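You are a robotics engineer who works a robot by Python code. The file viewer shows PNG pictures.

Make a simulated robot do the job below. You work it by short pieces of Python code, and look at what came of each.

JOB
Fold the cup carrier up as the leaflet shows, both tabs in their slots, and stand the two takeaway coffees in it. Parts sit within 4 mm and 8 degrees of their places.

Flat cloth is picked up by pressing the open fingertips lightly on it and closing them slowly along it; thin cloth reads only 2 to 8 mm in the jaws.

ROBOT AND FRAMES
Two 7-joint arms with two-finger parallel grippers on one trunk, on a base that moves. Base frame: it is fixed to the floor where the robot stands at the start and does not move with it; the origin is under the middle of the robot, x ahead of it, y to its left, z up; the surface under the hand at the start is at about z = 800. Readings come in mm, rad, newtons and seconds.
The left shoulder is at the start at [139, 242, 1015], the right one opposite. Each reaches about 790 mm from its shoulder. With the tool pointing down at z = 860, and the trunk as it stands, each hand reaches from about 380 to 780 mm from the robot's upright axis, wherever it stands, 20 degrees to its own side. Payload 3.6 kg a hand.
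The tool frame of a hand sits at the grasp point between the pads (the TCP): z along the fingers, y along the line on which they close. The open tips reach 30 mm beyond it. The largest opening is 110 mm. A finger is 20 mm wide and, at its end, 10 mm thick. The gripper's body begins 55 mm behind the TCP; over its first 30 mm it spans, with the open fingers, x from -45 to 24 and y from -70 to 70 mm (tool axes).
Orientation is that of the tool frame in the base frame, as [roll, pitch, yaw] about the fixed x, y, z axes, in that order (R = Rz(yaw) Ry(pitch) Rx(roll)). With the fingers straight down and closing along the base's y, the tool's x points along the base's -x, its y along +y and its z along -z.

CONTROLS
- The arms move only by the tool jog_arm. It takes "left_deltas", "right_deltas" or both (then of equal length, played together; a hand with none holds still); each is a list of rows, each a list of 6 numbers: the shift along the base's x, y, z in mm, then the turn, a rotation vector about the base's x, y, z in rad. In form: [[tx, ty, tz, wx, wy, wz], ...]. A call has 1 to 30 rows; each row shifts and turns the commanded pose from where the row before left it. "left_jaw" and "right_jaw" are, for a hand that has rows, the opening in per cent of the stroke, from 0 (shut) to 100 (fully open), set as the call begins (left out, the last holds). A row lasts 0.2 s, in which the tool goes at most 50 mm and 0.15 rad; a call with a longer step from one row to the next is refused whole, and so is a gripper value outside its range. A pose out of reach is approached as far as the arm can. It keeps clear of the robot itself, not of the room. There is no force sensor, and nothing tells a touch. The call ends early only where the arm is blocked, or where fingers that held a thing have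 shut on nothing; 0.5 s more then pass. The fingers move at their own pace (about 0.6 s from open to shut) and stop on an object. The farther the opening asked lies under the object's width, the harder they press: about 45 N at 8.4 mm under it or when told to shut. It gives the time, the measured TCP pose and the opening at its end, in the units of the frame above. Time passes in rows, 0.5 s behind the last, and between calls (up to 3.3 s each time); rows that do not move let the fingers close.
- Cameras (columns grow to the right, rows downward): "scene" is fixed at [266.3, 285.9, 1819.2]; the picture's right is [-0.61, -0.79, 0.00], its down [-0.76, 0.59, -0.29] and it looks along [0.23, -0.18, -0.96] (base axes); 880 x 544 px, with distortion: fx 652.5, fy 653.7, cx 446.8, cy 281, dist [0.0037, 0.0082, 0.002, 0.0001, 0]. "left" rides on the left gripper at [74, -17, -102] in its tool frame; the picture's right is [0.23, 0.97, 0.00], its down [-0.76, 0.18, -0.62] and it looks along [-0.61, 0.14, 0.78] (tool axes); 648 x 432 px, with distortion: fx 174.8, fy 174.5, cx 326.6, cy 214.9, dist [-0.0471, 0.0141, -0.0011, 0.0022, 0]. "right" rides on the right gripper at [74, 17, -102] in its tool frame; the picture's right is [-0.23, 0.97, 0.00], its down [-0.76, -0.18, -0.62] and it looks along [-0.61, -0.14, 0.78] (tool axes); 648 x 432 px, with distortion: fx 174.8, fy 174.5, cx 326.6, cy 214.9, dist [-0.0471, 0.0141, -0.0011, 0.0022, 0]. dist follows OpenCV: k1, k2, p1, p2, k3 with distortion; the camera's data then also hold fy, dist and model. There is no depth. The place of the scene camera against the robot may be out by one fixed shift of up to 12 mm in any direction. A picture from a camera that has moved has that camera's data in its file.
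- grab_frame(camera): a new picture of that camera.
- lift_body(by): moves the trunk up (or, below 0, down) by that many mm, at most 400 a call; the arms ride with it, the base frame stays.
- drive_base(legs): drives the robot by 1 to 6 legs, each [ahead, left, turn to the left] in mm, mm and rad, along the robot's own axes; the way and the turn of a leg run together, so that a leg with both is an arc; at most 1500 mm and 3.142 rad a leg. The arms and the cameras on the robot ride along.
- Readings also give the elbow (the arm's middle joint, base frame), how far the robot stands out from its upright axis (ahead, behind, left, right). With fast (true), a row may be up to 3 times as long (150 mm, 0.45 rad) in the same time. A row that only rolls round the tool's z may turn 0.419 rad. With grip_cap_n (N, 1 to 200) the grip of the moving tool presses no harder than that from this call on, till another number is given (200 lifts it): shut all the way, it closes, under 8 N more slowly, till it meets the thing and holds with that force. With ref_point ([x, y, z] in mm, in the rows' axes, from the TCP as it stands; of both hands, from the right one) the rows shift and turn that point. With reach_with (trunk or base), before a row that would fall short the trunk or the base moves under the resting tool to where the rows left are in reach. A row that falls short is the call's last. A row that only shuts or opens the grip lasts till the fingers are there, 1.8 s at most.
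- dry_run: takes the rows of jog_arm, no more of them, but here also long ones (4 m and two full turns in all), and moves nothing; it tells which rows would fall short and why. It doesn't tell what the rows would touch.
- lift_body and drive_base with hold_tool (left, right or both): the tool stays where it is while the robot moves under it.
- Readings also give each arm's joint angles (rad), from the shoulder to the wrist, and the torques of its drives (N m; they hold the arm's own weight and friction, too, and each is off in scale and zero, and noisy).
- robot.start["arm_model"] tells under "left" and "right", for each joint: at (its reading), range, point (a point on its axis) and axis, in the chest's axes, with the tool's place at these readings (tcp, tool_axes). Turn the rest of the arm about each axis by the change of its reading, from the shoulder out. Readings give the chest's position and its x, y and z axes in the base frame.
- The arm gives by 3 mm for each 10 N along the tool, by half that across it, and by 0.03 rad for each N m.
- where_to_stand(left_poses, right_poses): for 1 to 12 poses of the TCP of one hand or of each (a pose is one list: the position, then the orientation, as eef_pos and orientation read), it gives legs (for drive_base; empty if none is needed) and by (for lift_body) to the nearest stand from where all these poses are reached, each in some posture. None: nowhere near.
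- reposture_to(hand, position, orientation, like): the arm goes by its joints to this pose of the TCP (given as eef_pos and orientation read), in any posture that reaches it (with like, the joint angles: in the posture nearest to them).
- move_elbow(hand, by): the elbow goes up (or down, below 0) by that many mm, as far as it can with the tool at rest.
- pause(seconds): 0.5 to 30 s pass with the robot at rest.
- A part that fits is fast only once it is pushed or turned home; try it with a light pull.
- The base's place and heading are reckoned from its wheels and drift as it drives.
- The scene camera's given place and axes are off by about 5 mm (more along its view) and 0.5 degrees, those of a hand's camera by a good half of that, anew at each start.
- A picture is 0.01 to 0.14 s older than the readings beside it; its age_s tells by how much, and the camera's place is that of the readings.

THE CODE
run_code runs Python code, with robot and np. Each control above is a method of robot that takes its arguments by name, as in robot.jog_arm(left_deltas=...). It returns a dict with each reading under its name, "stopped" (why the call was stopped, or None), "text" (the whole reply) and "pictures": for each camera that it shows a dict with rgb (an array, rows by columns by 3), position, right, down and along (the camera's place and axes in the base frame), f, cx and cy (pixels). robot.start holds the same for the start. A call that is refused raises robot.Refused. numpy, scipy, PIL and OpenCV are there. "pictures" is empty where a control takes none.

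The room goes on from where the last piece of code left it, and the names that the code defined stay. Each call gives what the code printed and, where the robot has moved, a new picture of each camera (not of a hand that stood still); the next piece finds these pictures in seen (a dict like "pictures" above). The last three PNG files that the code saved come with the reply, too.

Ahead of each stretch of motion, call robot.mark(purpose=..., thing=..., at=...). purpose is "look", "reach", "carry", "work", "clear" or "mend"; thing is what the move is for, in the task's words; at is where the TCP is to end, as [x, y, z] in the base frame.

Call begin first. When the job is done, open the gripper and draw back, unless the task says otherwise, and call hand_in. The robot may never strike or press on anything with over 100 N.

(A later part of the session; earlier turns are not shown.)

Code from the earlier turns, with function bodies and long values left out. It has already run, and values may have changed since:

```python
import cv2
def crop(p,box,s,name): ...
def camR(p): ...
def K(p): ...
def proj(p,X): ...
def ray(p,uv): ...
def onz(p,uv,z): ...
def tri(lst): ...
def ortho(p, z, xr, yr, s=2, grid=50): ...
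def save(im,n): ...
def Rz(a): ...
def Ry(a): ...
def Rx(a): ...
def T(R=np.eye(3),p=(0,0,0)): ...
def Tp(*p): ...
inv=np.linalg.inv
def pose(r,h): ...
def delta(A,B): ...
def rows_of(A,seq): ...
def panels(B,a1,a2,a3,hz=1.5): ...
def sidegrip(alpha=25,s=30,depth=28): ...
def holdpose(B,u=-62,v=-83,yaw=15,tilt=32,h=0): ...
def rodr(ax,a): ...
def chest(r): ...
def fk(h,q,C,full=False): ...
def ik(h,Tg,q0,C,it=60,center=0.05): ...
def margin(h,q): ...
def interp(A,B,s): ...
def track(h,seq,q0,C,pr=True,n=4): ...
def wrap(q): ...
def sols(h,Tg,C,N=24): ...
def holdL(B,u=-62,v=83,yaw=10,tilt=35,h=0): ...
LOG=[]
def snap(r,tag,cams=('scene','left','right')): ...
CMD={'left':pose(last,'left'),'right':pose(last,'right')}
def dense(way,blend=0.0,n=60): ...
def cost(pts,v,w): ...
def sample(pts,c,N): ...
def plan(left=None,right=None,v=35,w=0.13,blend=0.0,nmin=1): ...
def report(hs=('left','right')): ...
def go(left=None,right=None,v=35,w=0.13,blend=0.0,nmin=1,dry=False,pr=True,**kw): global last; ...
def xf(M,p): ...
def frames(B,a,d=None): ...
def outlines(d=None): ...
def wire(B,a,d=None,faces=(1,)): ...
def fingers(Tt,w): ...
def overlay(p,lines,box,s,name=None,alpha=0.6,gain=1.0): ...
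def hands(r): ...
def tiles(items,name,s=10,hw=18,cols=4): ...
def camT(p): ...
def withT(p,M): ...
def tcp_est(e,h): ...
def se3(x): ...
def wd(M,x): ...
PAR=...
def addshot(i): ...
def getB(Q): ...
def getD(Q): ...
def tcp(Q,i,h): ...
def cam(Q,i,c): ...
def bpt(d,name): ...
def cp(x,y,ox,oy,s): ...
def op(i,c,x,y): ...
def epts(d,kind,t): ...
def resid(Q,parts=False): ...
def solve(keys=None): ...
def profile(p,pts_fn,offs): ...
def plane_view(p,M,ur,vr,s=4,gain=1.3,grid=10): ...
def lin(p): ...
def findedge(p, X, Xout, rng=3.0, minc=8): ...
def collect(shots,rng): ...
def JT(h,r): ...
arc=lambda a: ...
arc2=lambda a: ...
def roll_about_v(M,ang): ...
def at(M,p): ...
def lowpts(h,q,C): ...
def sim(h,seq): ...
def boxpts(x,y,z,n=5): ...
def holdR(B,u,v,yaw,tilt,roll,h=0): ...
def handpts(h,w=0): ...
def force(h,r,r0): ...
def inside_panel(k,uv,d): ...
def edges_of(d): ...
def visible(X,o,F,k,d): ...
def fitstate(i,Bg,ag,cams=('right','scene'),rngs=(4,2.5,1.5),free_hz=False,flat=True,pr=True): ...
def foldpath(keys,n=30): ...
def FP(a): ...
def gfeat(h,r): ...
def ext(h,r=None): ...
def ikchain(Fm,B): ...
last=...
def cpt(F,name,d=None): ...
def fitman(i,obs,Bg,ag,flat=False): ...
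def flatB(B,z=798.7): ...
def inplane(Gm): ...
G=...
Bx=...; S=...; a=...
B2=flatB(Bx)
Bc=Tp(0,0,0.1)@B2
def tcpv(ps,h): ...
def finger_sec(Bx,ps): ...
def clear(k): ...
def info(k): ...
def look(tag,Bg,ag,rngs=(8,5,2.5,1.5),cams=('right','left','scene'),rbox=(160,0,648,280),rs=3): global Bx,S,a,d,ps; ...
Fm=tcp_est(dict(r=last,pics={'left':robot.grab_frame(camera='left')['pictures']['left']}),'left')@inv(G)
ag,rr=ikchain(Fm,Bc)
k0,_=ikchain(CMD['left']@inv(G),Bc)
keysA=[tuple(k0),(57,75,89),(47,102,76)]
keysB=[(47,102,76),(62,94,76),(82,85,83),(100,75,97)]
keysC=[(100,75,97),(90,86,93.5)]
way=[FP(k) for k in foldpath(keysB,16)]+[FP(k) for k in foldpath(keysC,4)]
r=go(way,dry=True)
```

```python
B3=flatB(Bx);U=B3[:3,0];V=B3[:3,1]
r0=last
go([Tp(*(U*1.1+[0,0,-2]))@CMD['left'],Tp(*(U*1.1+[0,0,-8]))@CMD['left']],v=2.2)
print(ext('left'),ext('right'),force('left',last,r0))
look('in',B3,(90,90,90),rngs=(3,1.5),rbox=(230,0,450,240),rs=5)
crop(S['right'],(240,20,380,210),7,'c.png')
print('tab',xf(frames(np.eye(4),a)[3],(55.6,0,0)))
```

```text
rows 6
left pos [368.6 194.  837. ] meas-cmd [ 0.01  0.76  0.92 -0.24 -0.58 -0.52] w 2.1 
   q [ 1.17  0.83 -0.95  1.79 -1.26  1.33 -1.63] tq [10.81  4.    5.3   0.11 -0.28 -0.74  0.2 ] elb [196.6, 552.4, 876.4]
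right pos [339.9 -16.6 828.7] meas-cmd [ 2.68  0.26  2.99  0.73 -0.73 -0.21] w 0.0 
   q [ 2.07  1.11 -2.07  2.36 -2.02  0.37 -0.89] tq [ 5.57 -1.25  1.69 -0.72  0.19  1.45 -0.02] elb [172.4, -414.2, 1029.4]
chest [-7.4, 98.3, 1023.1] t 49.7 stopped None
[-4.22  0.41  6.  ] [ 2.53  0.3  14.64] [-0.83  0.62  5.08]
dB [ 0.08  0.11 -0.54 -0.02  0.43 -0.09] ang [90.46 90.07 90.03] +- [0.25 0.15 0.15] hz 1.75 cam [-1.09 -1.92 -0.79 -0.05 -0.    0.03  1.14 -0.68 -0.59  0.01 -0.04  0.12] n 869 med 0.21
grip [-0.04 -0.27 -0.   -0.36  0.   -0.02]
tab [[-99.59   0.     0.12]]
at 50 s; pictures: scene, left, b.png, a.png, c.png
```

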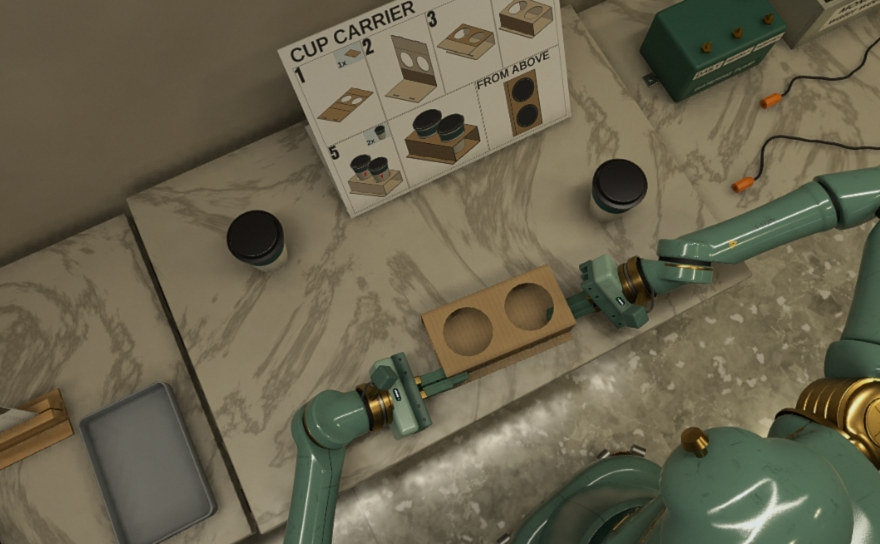

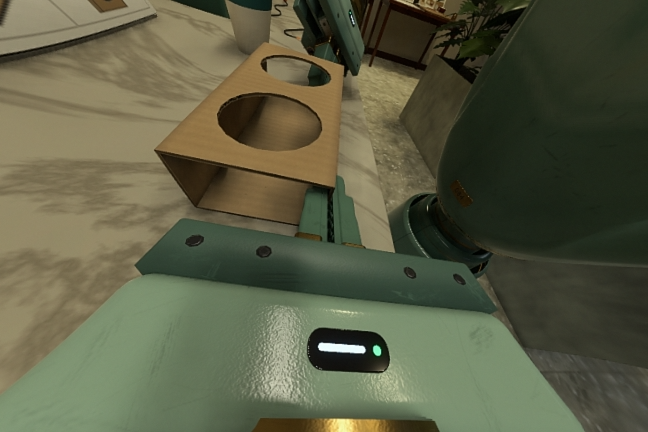

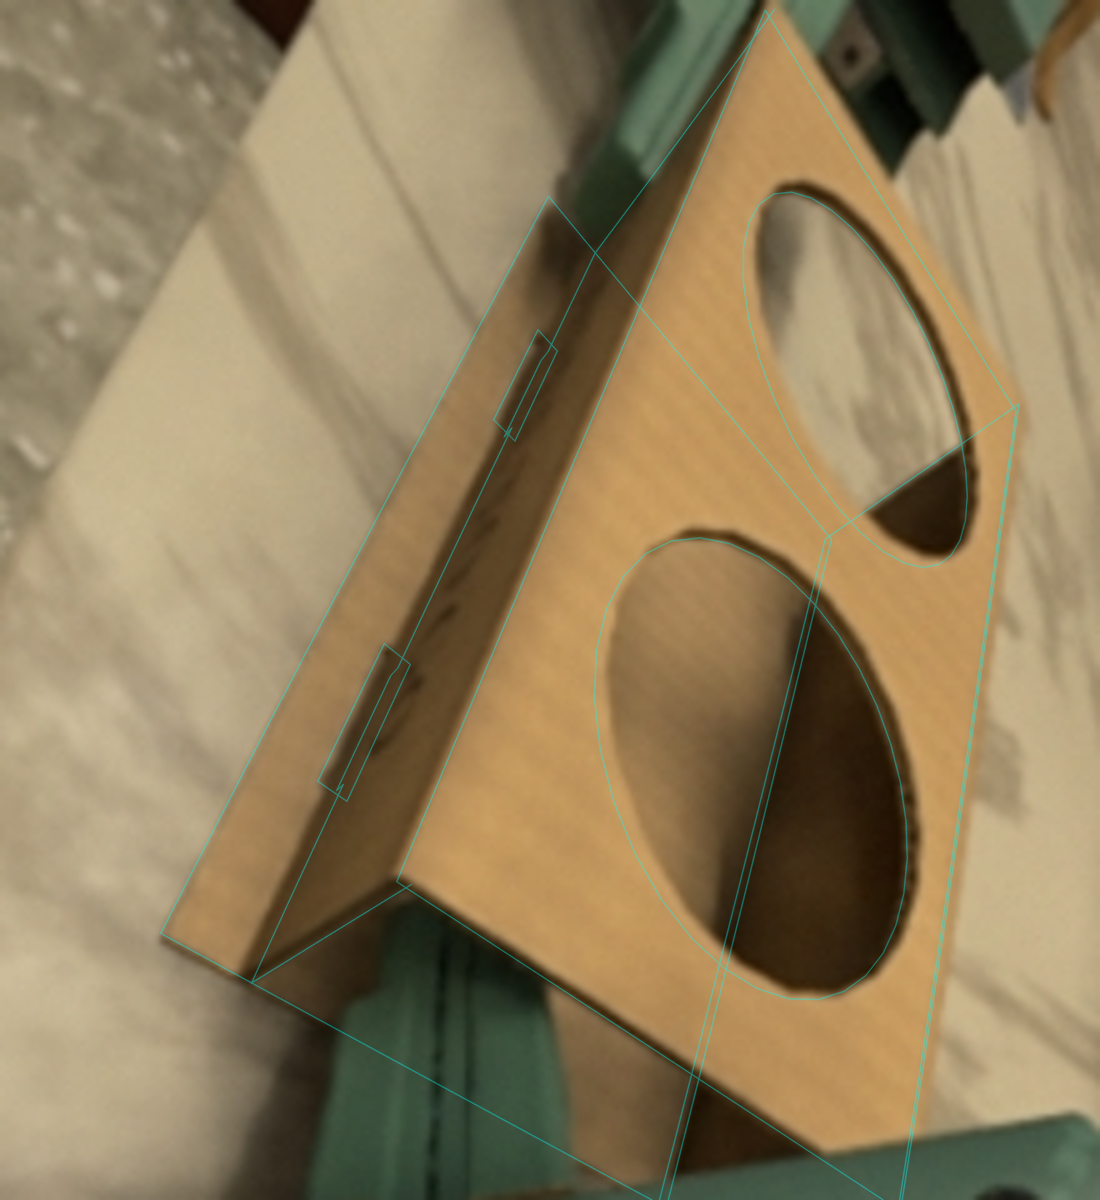

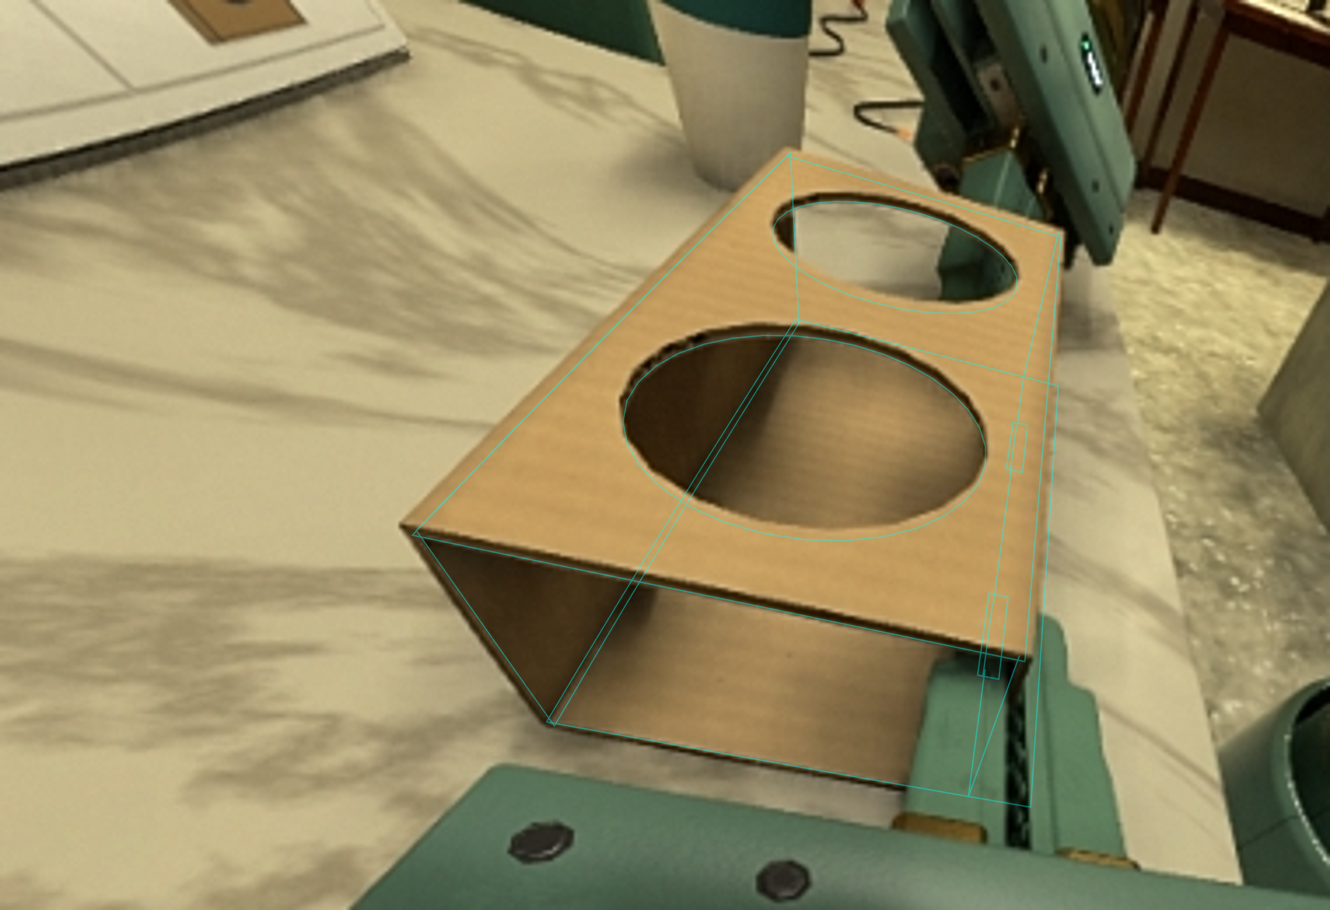

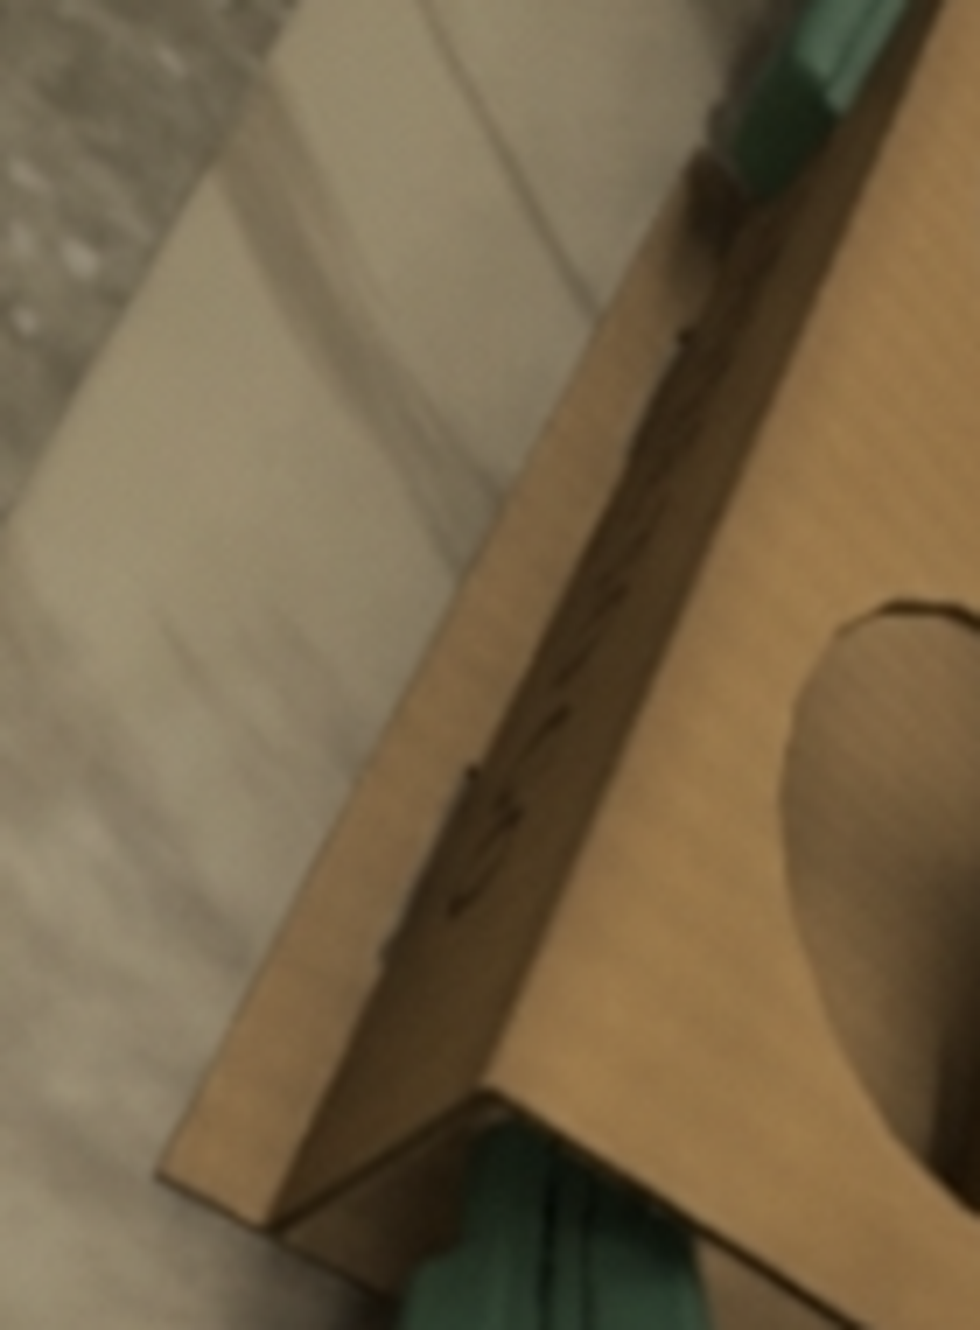

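```python
Sin=S;HOME=CMD['left'].copy()
last=robot.jog_arm(left_deltas=[[0,0,-1.3,0,0,0],[0,0,-1.2,0,0,0]]);CMD['left']=Tp(0,0,-2.5)@CMD['left'];report(('left',));print(ext('left'))
Spress=snap(last,'press')
last=robot.jog_arm(left_deltas=[[0,0,3,0,0,0],[0,0,2.5,0,0,0],[0,0,1.5,0,0,0]]);CMD['left']=Tp(0,0,7)@CMD['left'];report();print(ext('left'),ext('right'))
look('pull',B3,(90,90,90),rngs=(3,1.5),rbox=(230,0,450,240),rs=5)
print('tab',xf(frames(np.eye(4),a)[3],(55.6,0,0)))
def side(pl,box,s,name,g=1.3): save(np.hstack([overlay(p,[],box,s,gain=g) for p in pl]),name)
side([Sin['right'],Spress['right'],S['right']],(255,25,365,205),5,'c.png')
side([Sin['left'],S['left']],(140,130,360,240),4,'a.png')
```

```text
left pos [368.6 194.  837. ] meas-cmd [ 0.01  0.76  3.42 -0.24 -0.58 -0.52] w 2.1 
   q [ 1.17  0.83 -0.95  1.79 -1.26  1.33 -1.64] tq [ 8.41  4.54  3.37 -0.73 -1.13 -0.75  0.15] elb [196.6, 552.4, 876.4]
chest [-7.1, 99.2, 1022.3] t 50.2 stopped None
[-3.82  0.48 11.47]
left pos [368.4 194.  838.3] meas-cmd [-0.19  0.76 -2.28 -0.05  0.15 -0.58] w 2.1 
   q [ 1.17  0.83 -0.95  1.79 -1.26  1.33 -1.62] tq [12.65  3.32  7.59  1.71  0.72 -0.57 -0.06] elb [196.6, 552.8, 873.1]
right pos [339.9 -16.6 828.6] meas-cmd [ 2.68  0.26  2.89  0.62 -0.62 -0.18] w 0.0 
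   q [ 2.08  1.11 -2.07  2.36 -2.02  0.37 -0.89] tq [ 6.16 -0.75  1.81 -1.23  0.11  1.49 -0.01] elb [168.4, -412.8, 1028.7]
chest [-6.0, 97.6, 1022.3] t 51.1 stopped None
[-3.47  0.29 -0.26] [ 2.01  1.87 13.86]
dB [ 0.14  0.07 -0.57 -0.03  0.41 -0.12] ang [89.5  90.08 89.94] +- [0.26 0.15 0.15] hz 1.75 cam [-1.13 -1.87 -0.77 -0.04 -0.01  0.    1.61 -0.51 -0.9   0.04 -0.03  0.07] n 872 med 0.21
grip [-0.03 -0.31 -0.04 -0.4  -0.29 -0.03]
tab [[-99.68   0.     1.78]]
at 51 s; pictures: scene, b.png, c.png, a.png
```

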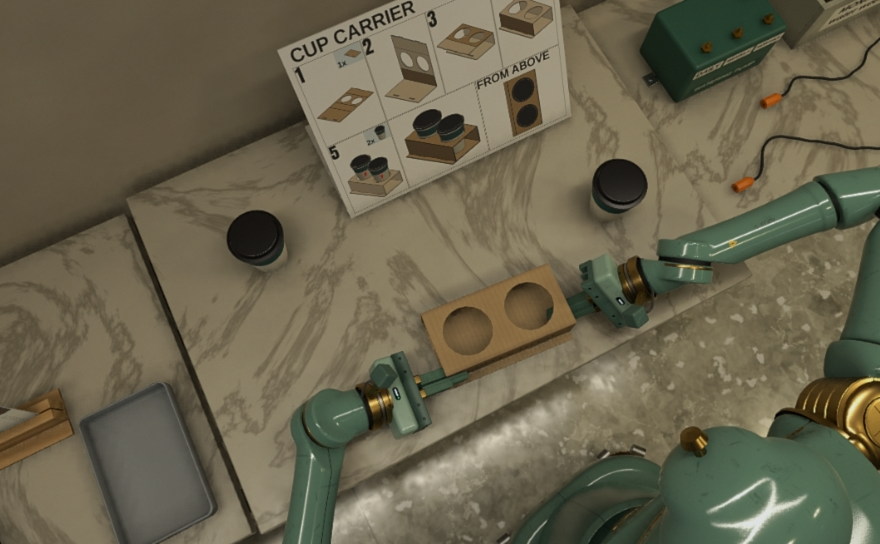

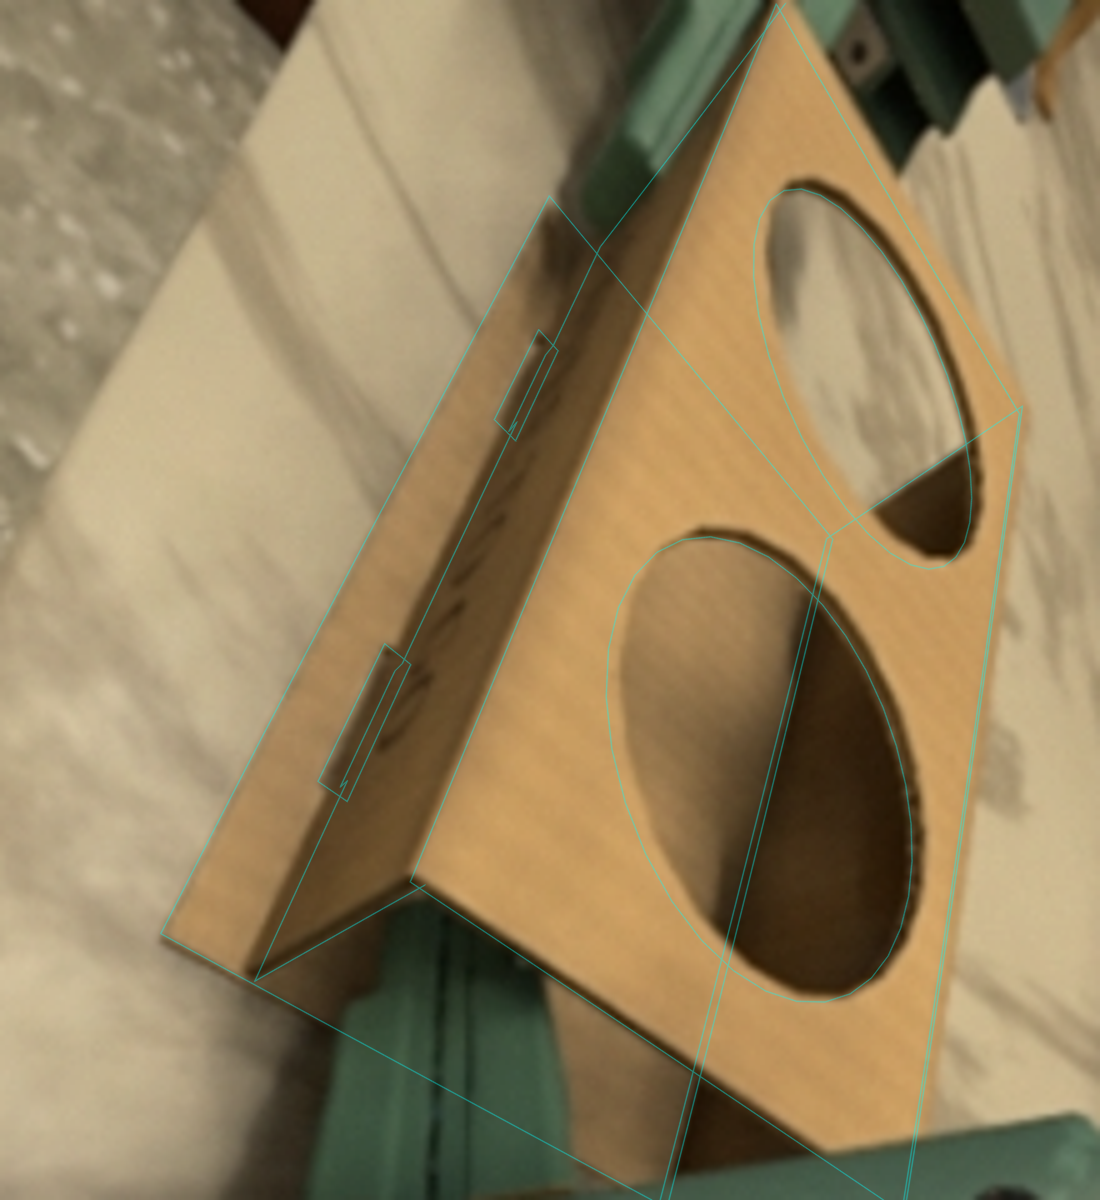

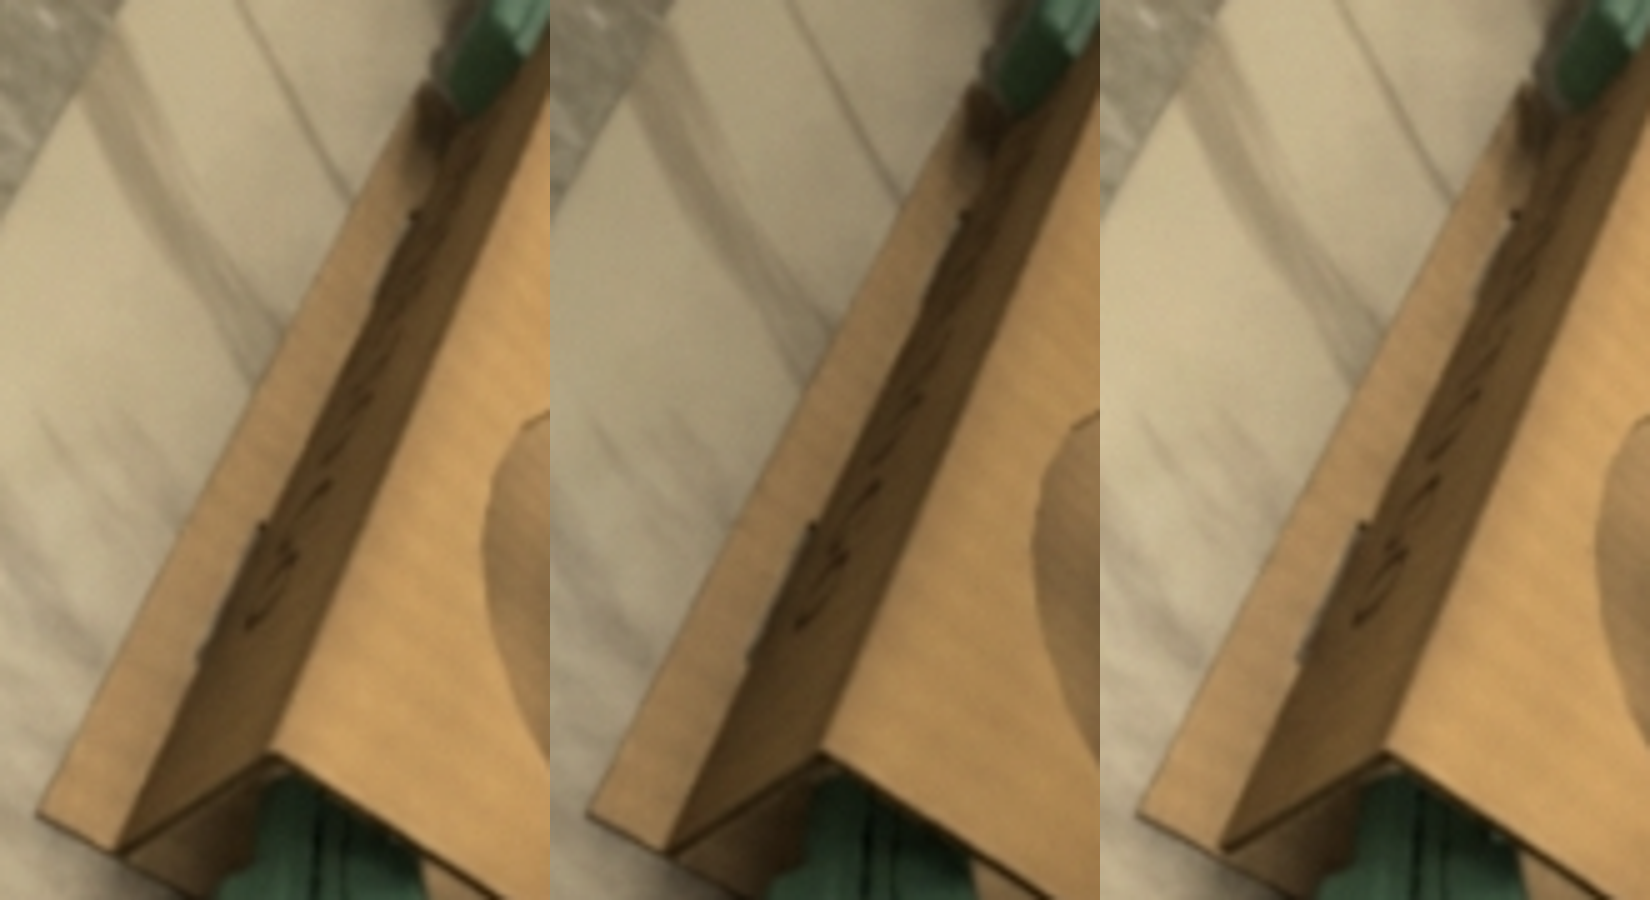

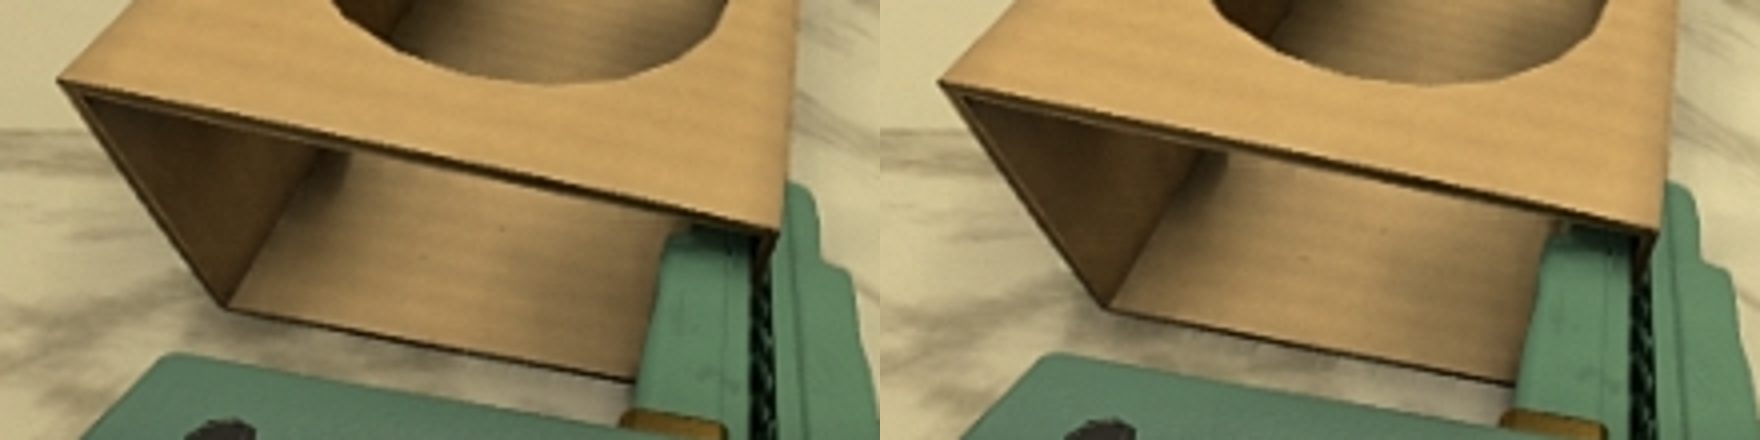

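```python
last=robot.jog_arm(left_deltas=[[0,0,1.5,0,0,0],[0,0,1.5,0,0,0]]);CMD['left']=Tp(0,0,3)@CMD['left'];report();print(ext('left'),ext('right'))
Sp=S
look('pull2',B3,(89.5,89,91),rngs=(3,1.5),rbox=(230,0,450,240),rs=5)
print('tab',xf(frames(np.eye(4),a)[3],(55.6,0,0)))
side([Sin['right'],Sp['right'],S['right']],(255,25,365,205),5,'c.png')
side([Sin['left'],S['left']],(140,130,360,240),4,'a.png')
```

```text
left pos [370.2 193.1 840.9] meas-cmd [ 1.61 -0.14 -2.68  0.42  0.19 -0.33] w 2.1 
   q [ 1.18  0.83 -0.95  1.8  -1.26  1.33 -1.61] tq [12.83  4.38  8.19  2.41  0.98 -0.58 -0.14] elb [194.2, 552.9, 875.6]
right pos [339.9 -16.5 828.7] meas-cmd [ 2.68  0.36  2.99  0.62 -0.62 -0.13] w 0.0 
   q [ 2.08  1.11 -2.07  2.36 -2.01  0.37 -0.89] tq [ 5.75 -1.15  1.83 -1.65 -0.06  1.57  0.09] elb [168.4, -412.8, 1028.7]
chest [-5.9, 97.5, 1022.3] t 51.8 stopped None
[-2.84 -1.79 -1.97] [ 0.17 -0.19 15.7 ]
dB [-0.09  0.22 -0.07  0.3   0.32  0.01] ang [89.02 90.1  89.91] +- [0.26 0.15 0.15] hz 1.75 cam [-1.14 -2.02 -0.85 -0.01 -0.02  0.01  1.02  0.22 -1.59  0.01 -0.04  0.02] n 872 med 0.19
grip [-0.03 -0.35 -0.05 -0.37 -0.49 -0.03]
tab [[-99.69   0.     2.59]]
at 52 s; pictures: scene, b.png, c.png, a.png
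```

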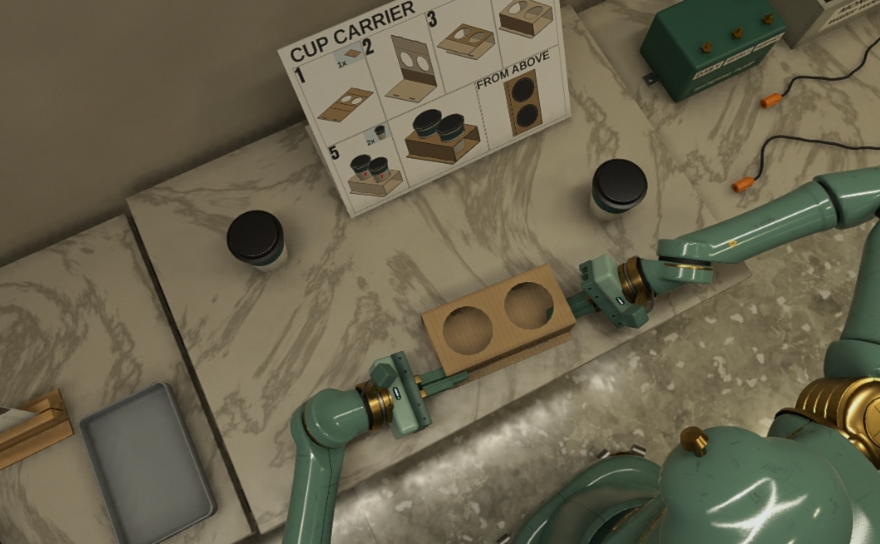

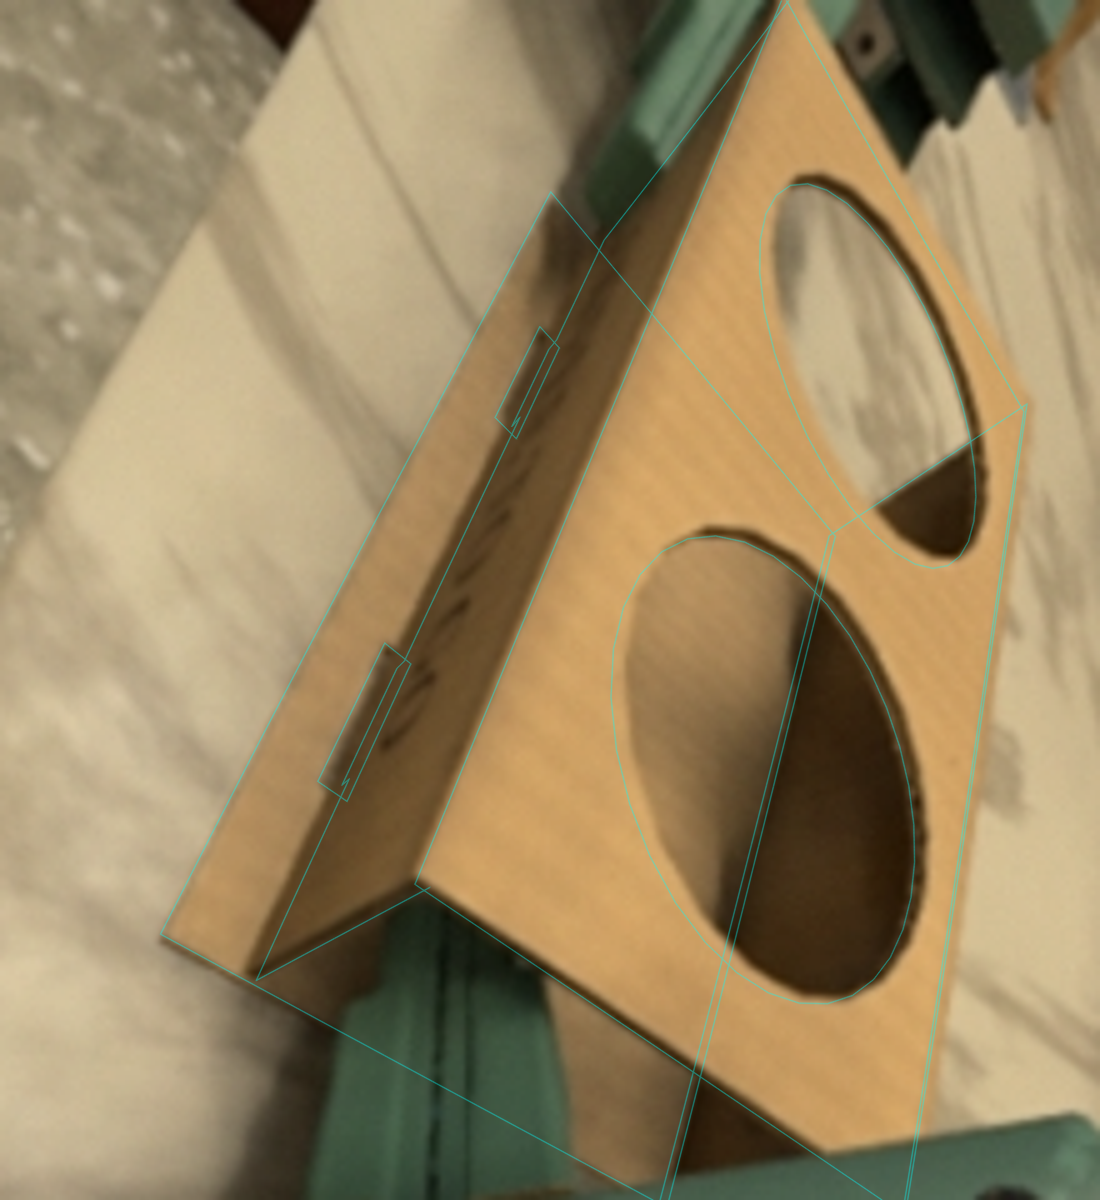

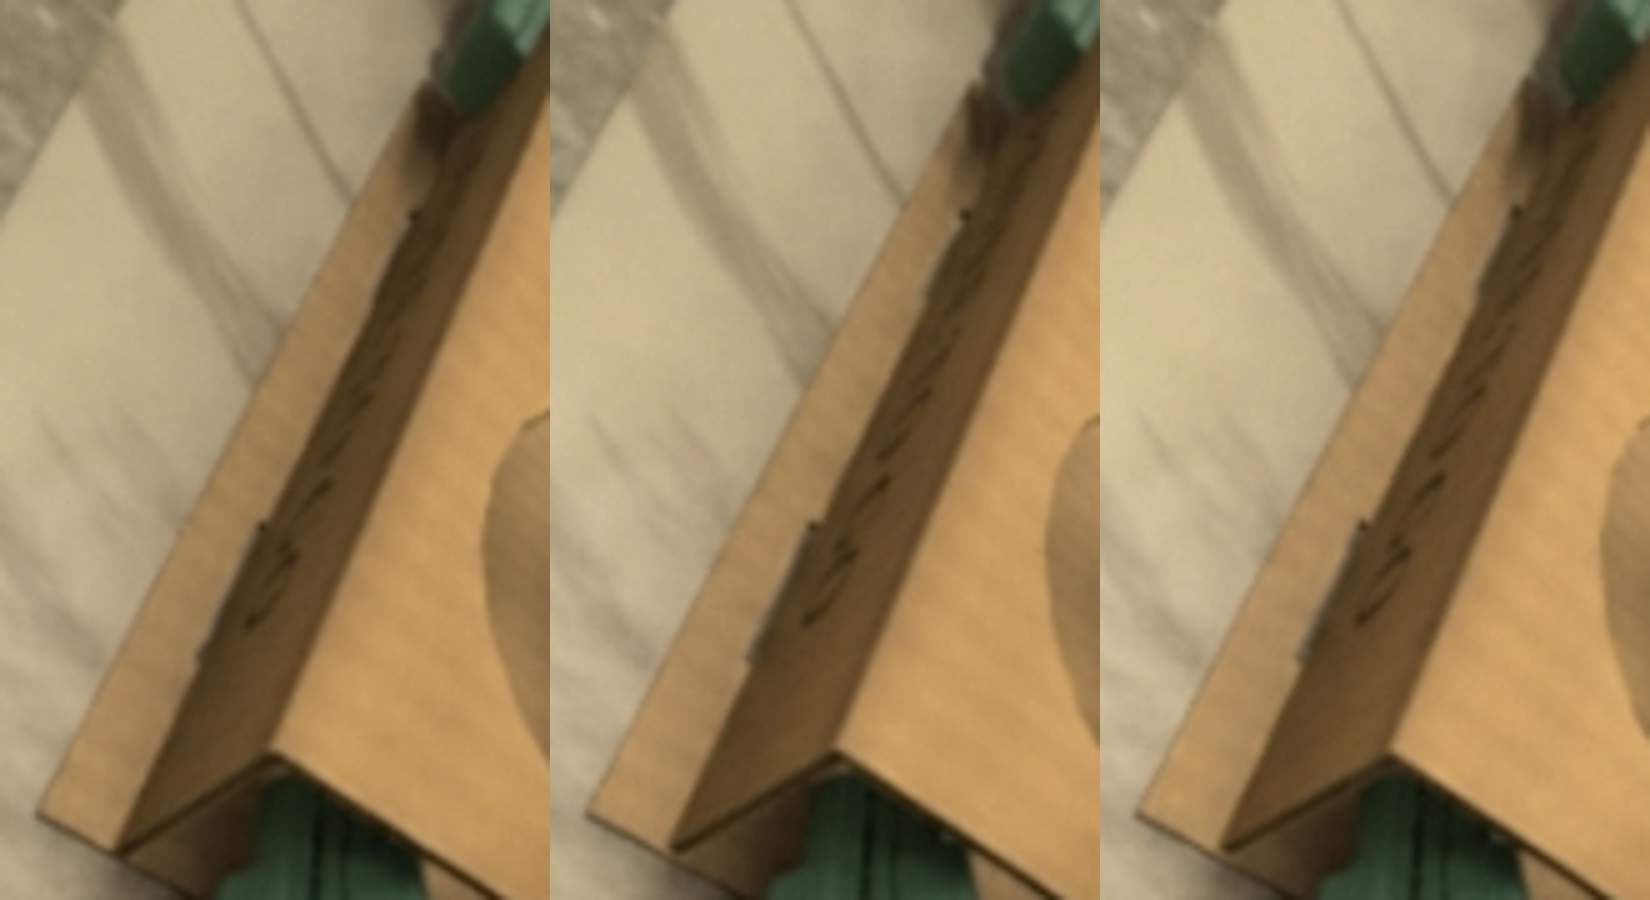

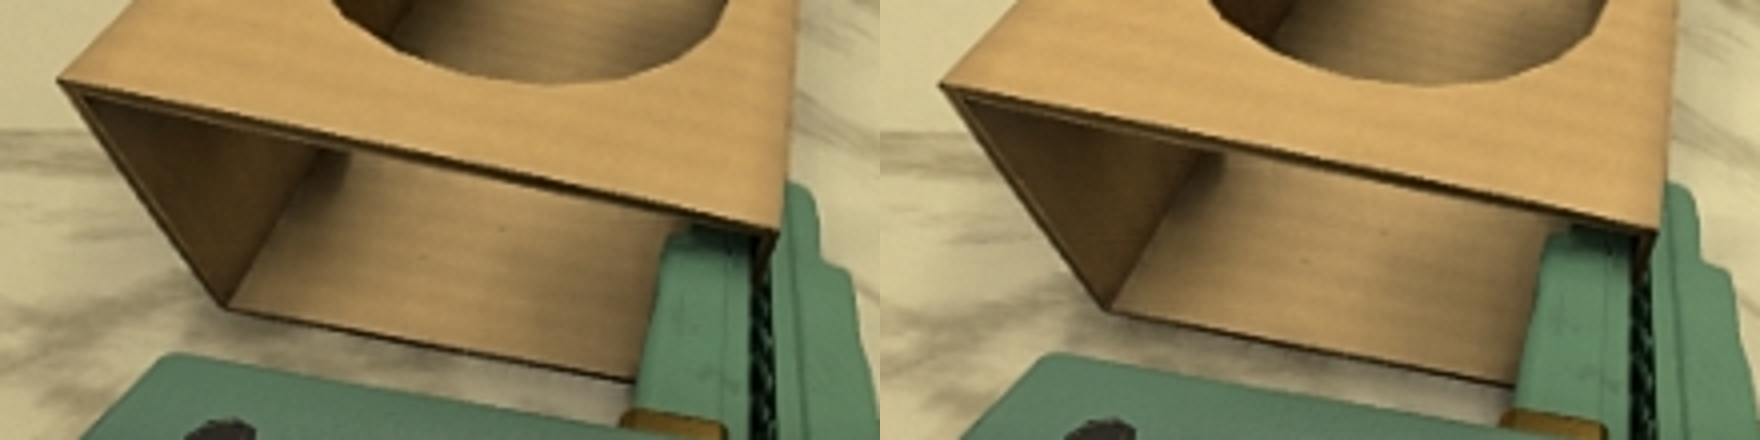

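```python
go([HOME],v=3.5);print(ext('left'))
look('home',B3,(90,90,90),rngs=(3,1.5),rbox=(230,0,450,240),rs=5)
print('tab',xf(frames(np.eye(4),a)[3],(55.6,0,0)))
print([(i,e['tag']) for i,e in enumerate(LOG)])
cR=tri([(cam(PAR,0,'right'),(262,122)),(cam(PAR,0,'left'),(136,149)),(cam(PAR,0,'scene'),(622,181))]);print(cR)
cL=tri([(cam(PAR,0,'right'),(556,211)),(cam(PAR,0,'scene'),(253,235))]);print(cL)
CUP=[(0,28),(62,35),(96,38.5),(100,41),(104,41),(112,37)]
def cupw(c,prof=None,z0=799.6):
    t=np.linspace(0,2*np.pi,33);return [(np.c_[c[0]+r*np.cos(t),c[1]+r*np.sin(t),0*t+z0+z],(255,0,0)) for z,r in (prof or CUP)]
def cuptile(items,name,size=400,prof=None,alpha=.5):
    ims=[]
    for i,c,cc in items:
        p=cam(PAR,i,c);ln=cupw(cc,prof);uv=proj(p,np.concatenate([l[0] for l in ln]));m=(uv.min(0)+uv.max(0))/2;hw=int((uv.max(0)-uv.min(0)).max()*.6)
        box=(int(m[0])-hw,int(m[1])-hw,int(m[0])+hw,int(m[1])+hw);ims.append(cv2.resize(overlay(p,ln,box,size/(2*hw),alpha=alpha,gain=1.3),(size,size)))
    while len(ims)%4: ims.append(ims[0]*0)
    save(np.vstack([np.hstack(ims[i:i+4]) for i in range(0,len(ims),4)]),name)
cR=cR[0][:2];cL=cL[0][:2]
items=lambda:[(0,'right',cR),(0,'left',cR),(0,'scene',cR),(9,'right',cR),(0,'right',cL),(5,'right',cL),(0,'scene',cL),(17,'right',cL),(2,'right',cL),(15,'left',cR),(18,'left',cR),(6,'right',cR)]
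cuptile(items(),'a.png')
```

```text
rows 4
left pos [370.  192.3 836.8] meas-cmd [ 1.41 -0.94  0.72 -0.23 -0.54 -0.75] w 2.1 
   q [ 1.17  0.82 -0.95  1.79 -1.26  1.33 -1.64] tq [ 9.62  4.65  5.31  0.16 -0.27 -0.79  0.2 ] elb [193.8, 550.5, 873.5]
right pos [339.9 -16.5 828.7] meas-cmd [ 2.68  0.36  2.99  0.58 -0.74 -0.32] w 0.0 
   q [ 2.07  1.11 -2.07  2.36 -2.02  0.37 -0.89] tq [ 5.26 -1.04  1.98 -0.71  0.05  1.49  0.06] elb [168.4, -412.8, 1028.7]
chest [-7.2, 98.4, 1022.0] t 52.8 stopped None
[-3.89 -0.61  6.49]
dB [ 0.23  0.13 -0.94 -0.04  0.43 -0.18] ang [90.43 90.12 89.97] +- [0.26 0.15 0.15] hz 1.75 cam [-1.15 -2.05 -1.1  -0.01  0.    0.04  1.    0.58 -0.62  0.01 -0.04  0.12] n 864 med 0.2
grip [-0.03 -0.3   0.03 -0.35 -0.04 -0.04]
tab [[-99.6    0.     0.09]]
[(0, 'start'), (1, 'driven'), (2, 'hover'), (3, 'down'), (4, 'pinched'), (5, 'lift35'), (6, 'lift80'), (7, 'preside'), (8, 'sidegrip'), (9, 'released'), (10, 'prehold'), (11, 'hold'), (12, 'fold1'), (13, 'fold2'), (14, 'unfold'), (15, 'push1'), (16, 'push2'), (17, 'push3'), (18, 'above'), (19, 'in'), (20, 'press'), (21, 'pull'), (22, 'pull2'), (23, 'home')]
(array([ 432.11, -193.66,  896.81]), [2.6, 1.88, 3.78])
(array([705.02, 294.11, 895.12]), [0.28, 0.28])
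at 53 s; pictures: scene, left, b.png, a.png
```

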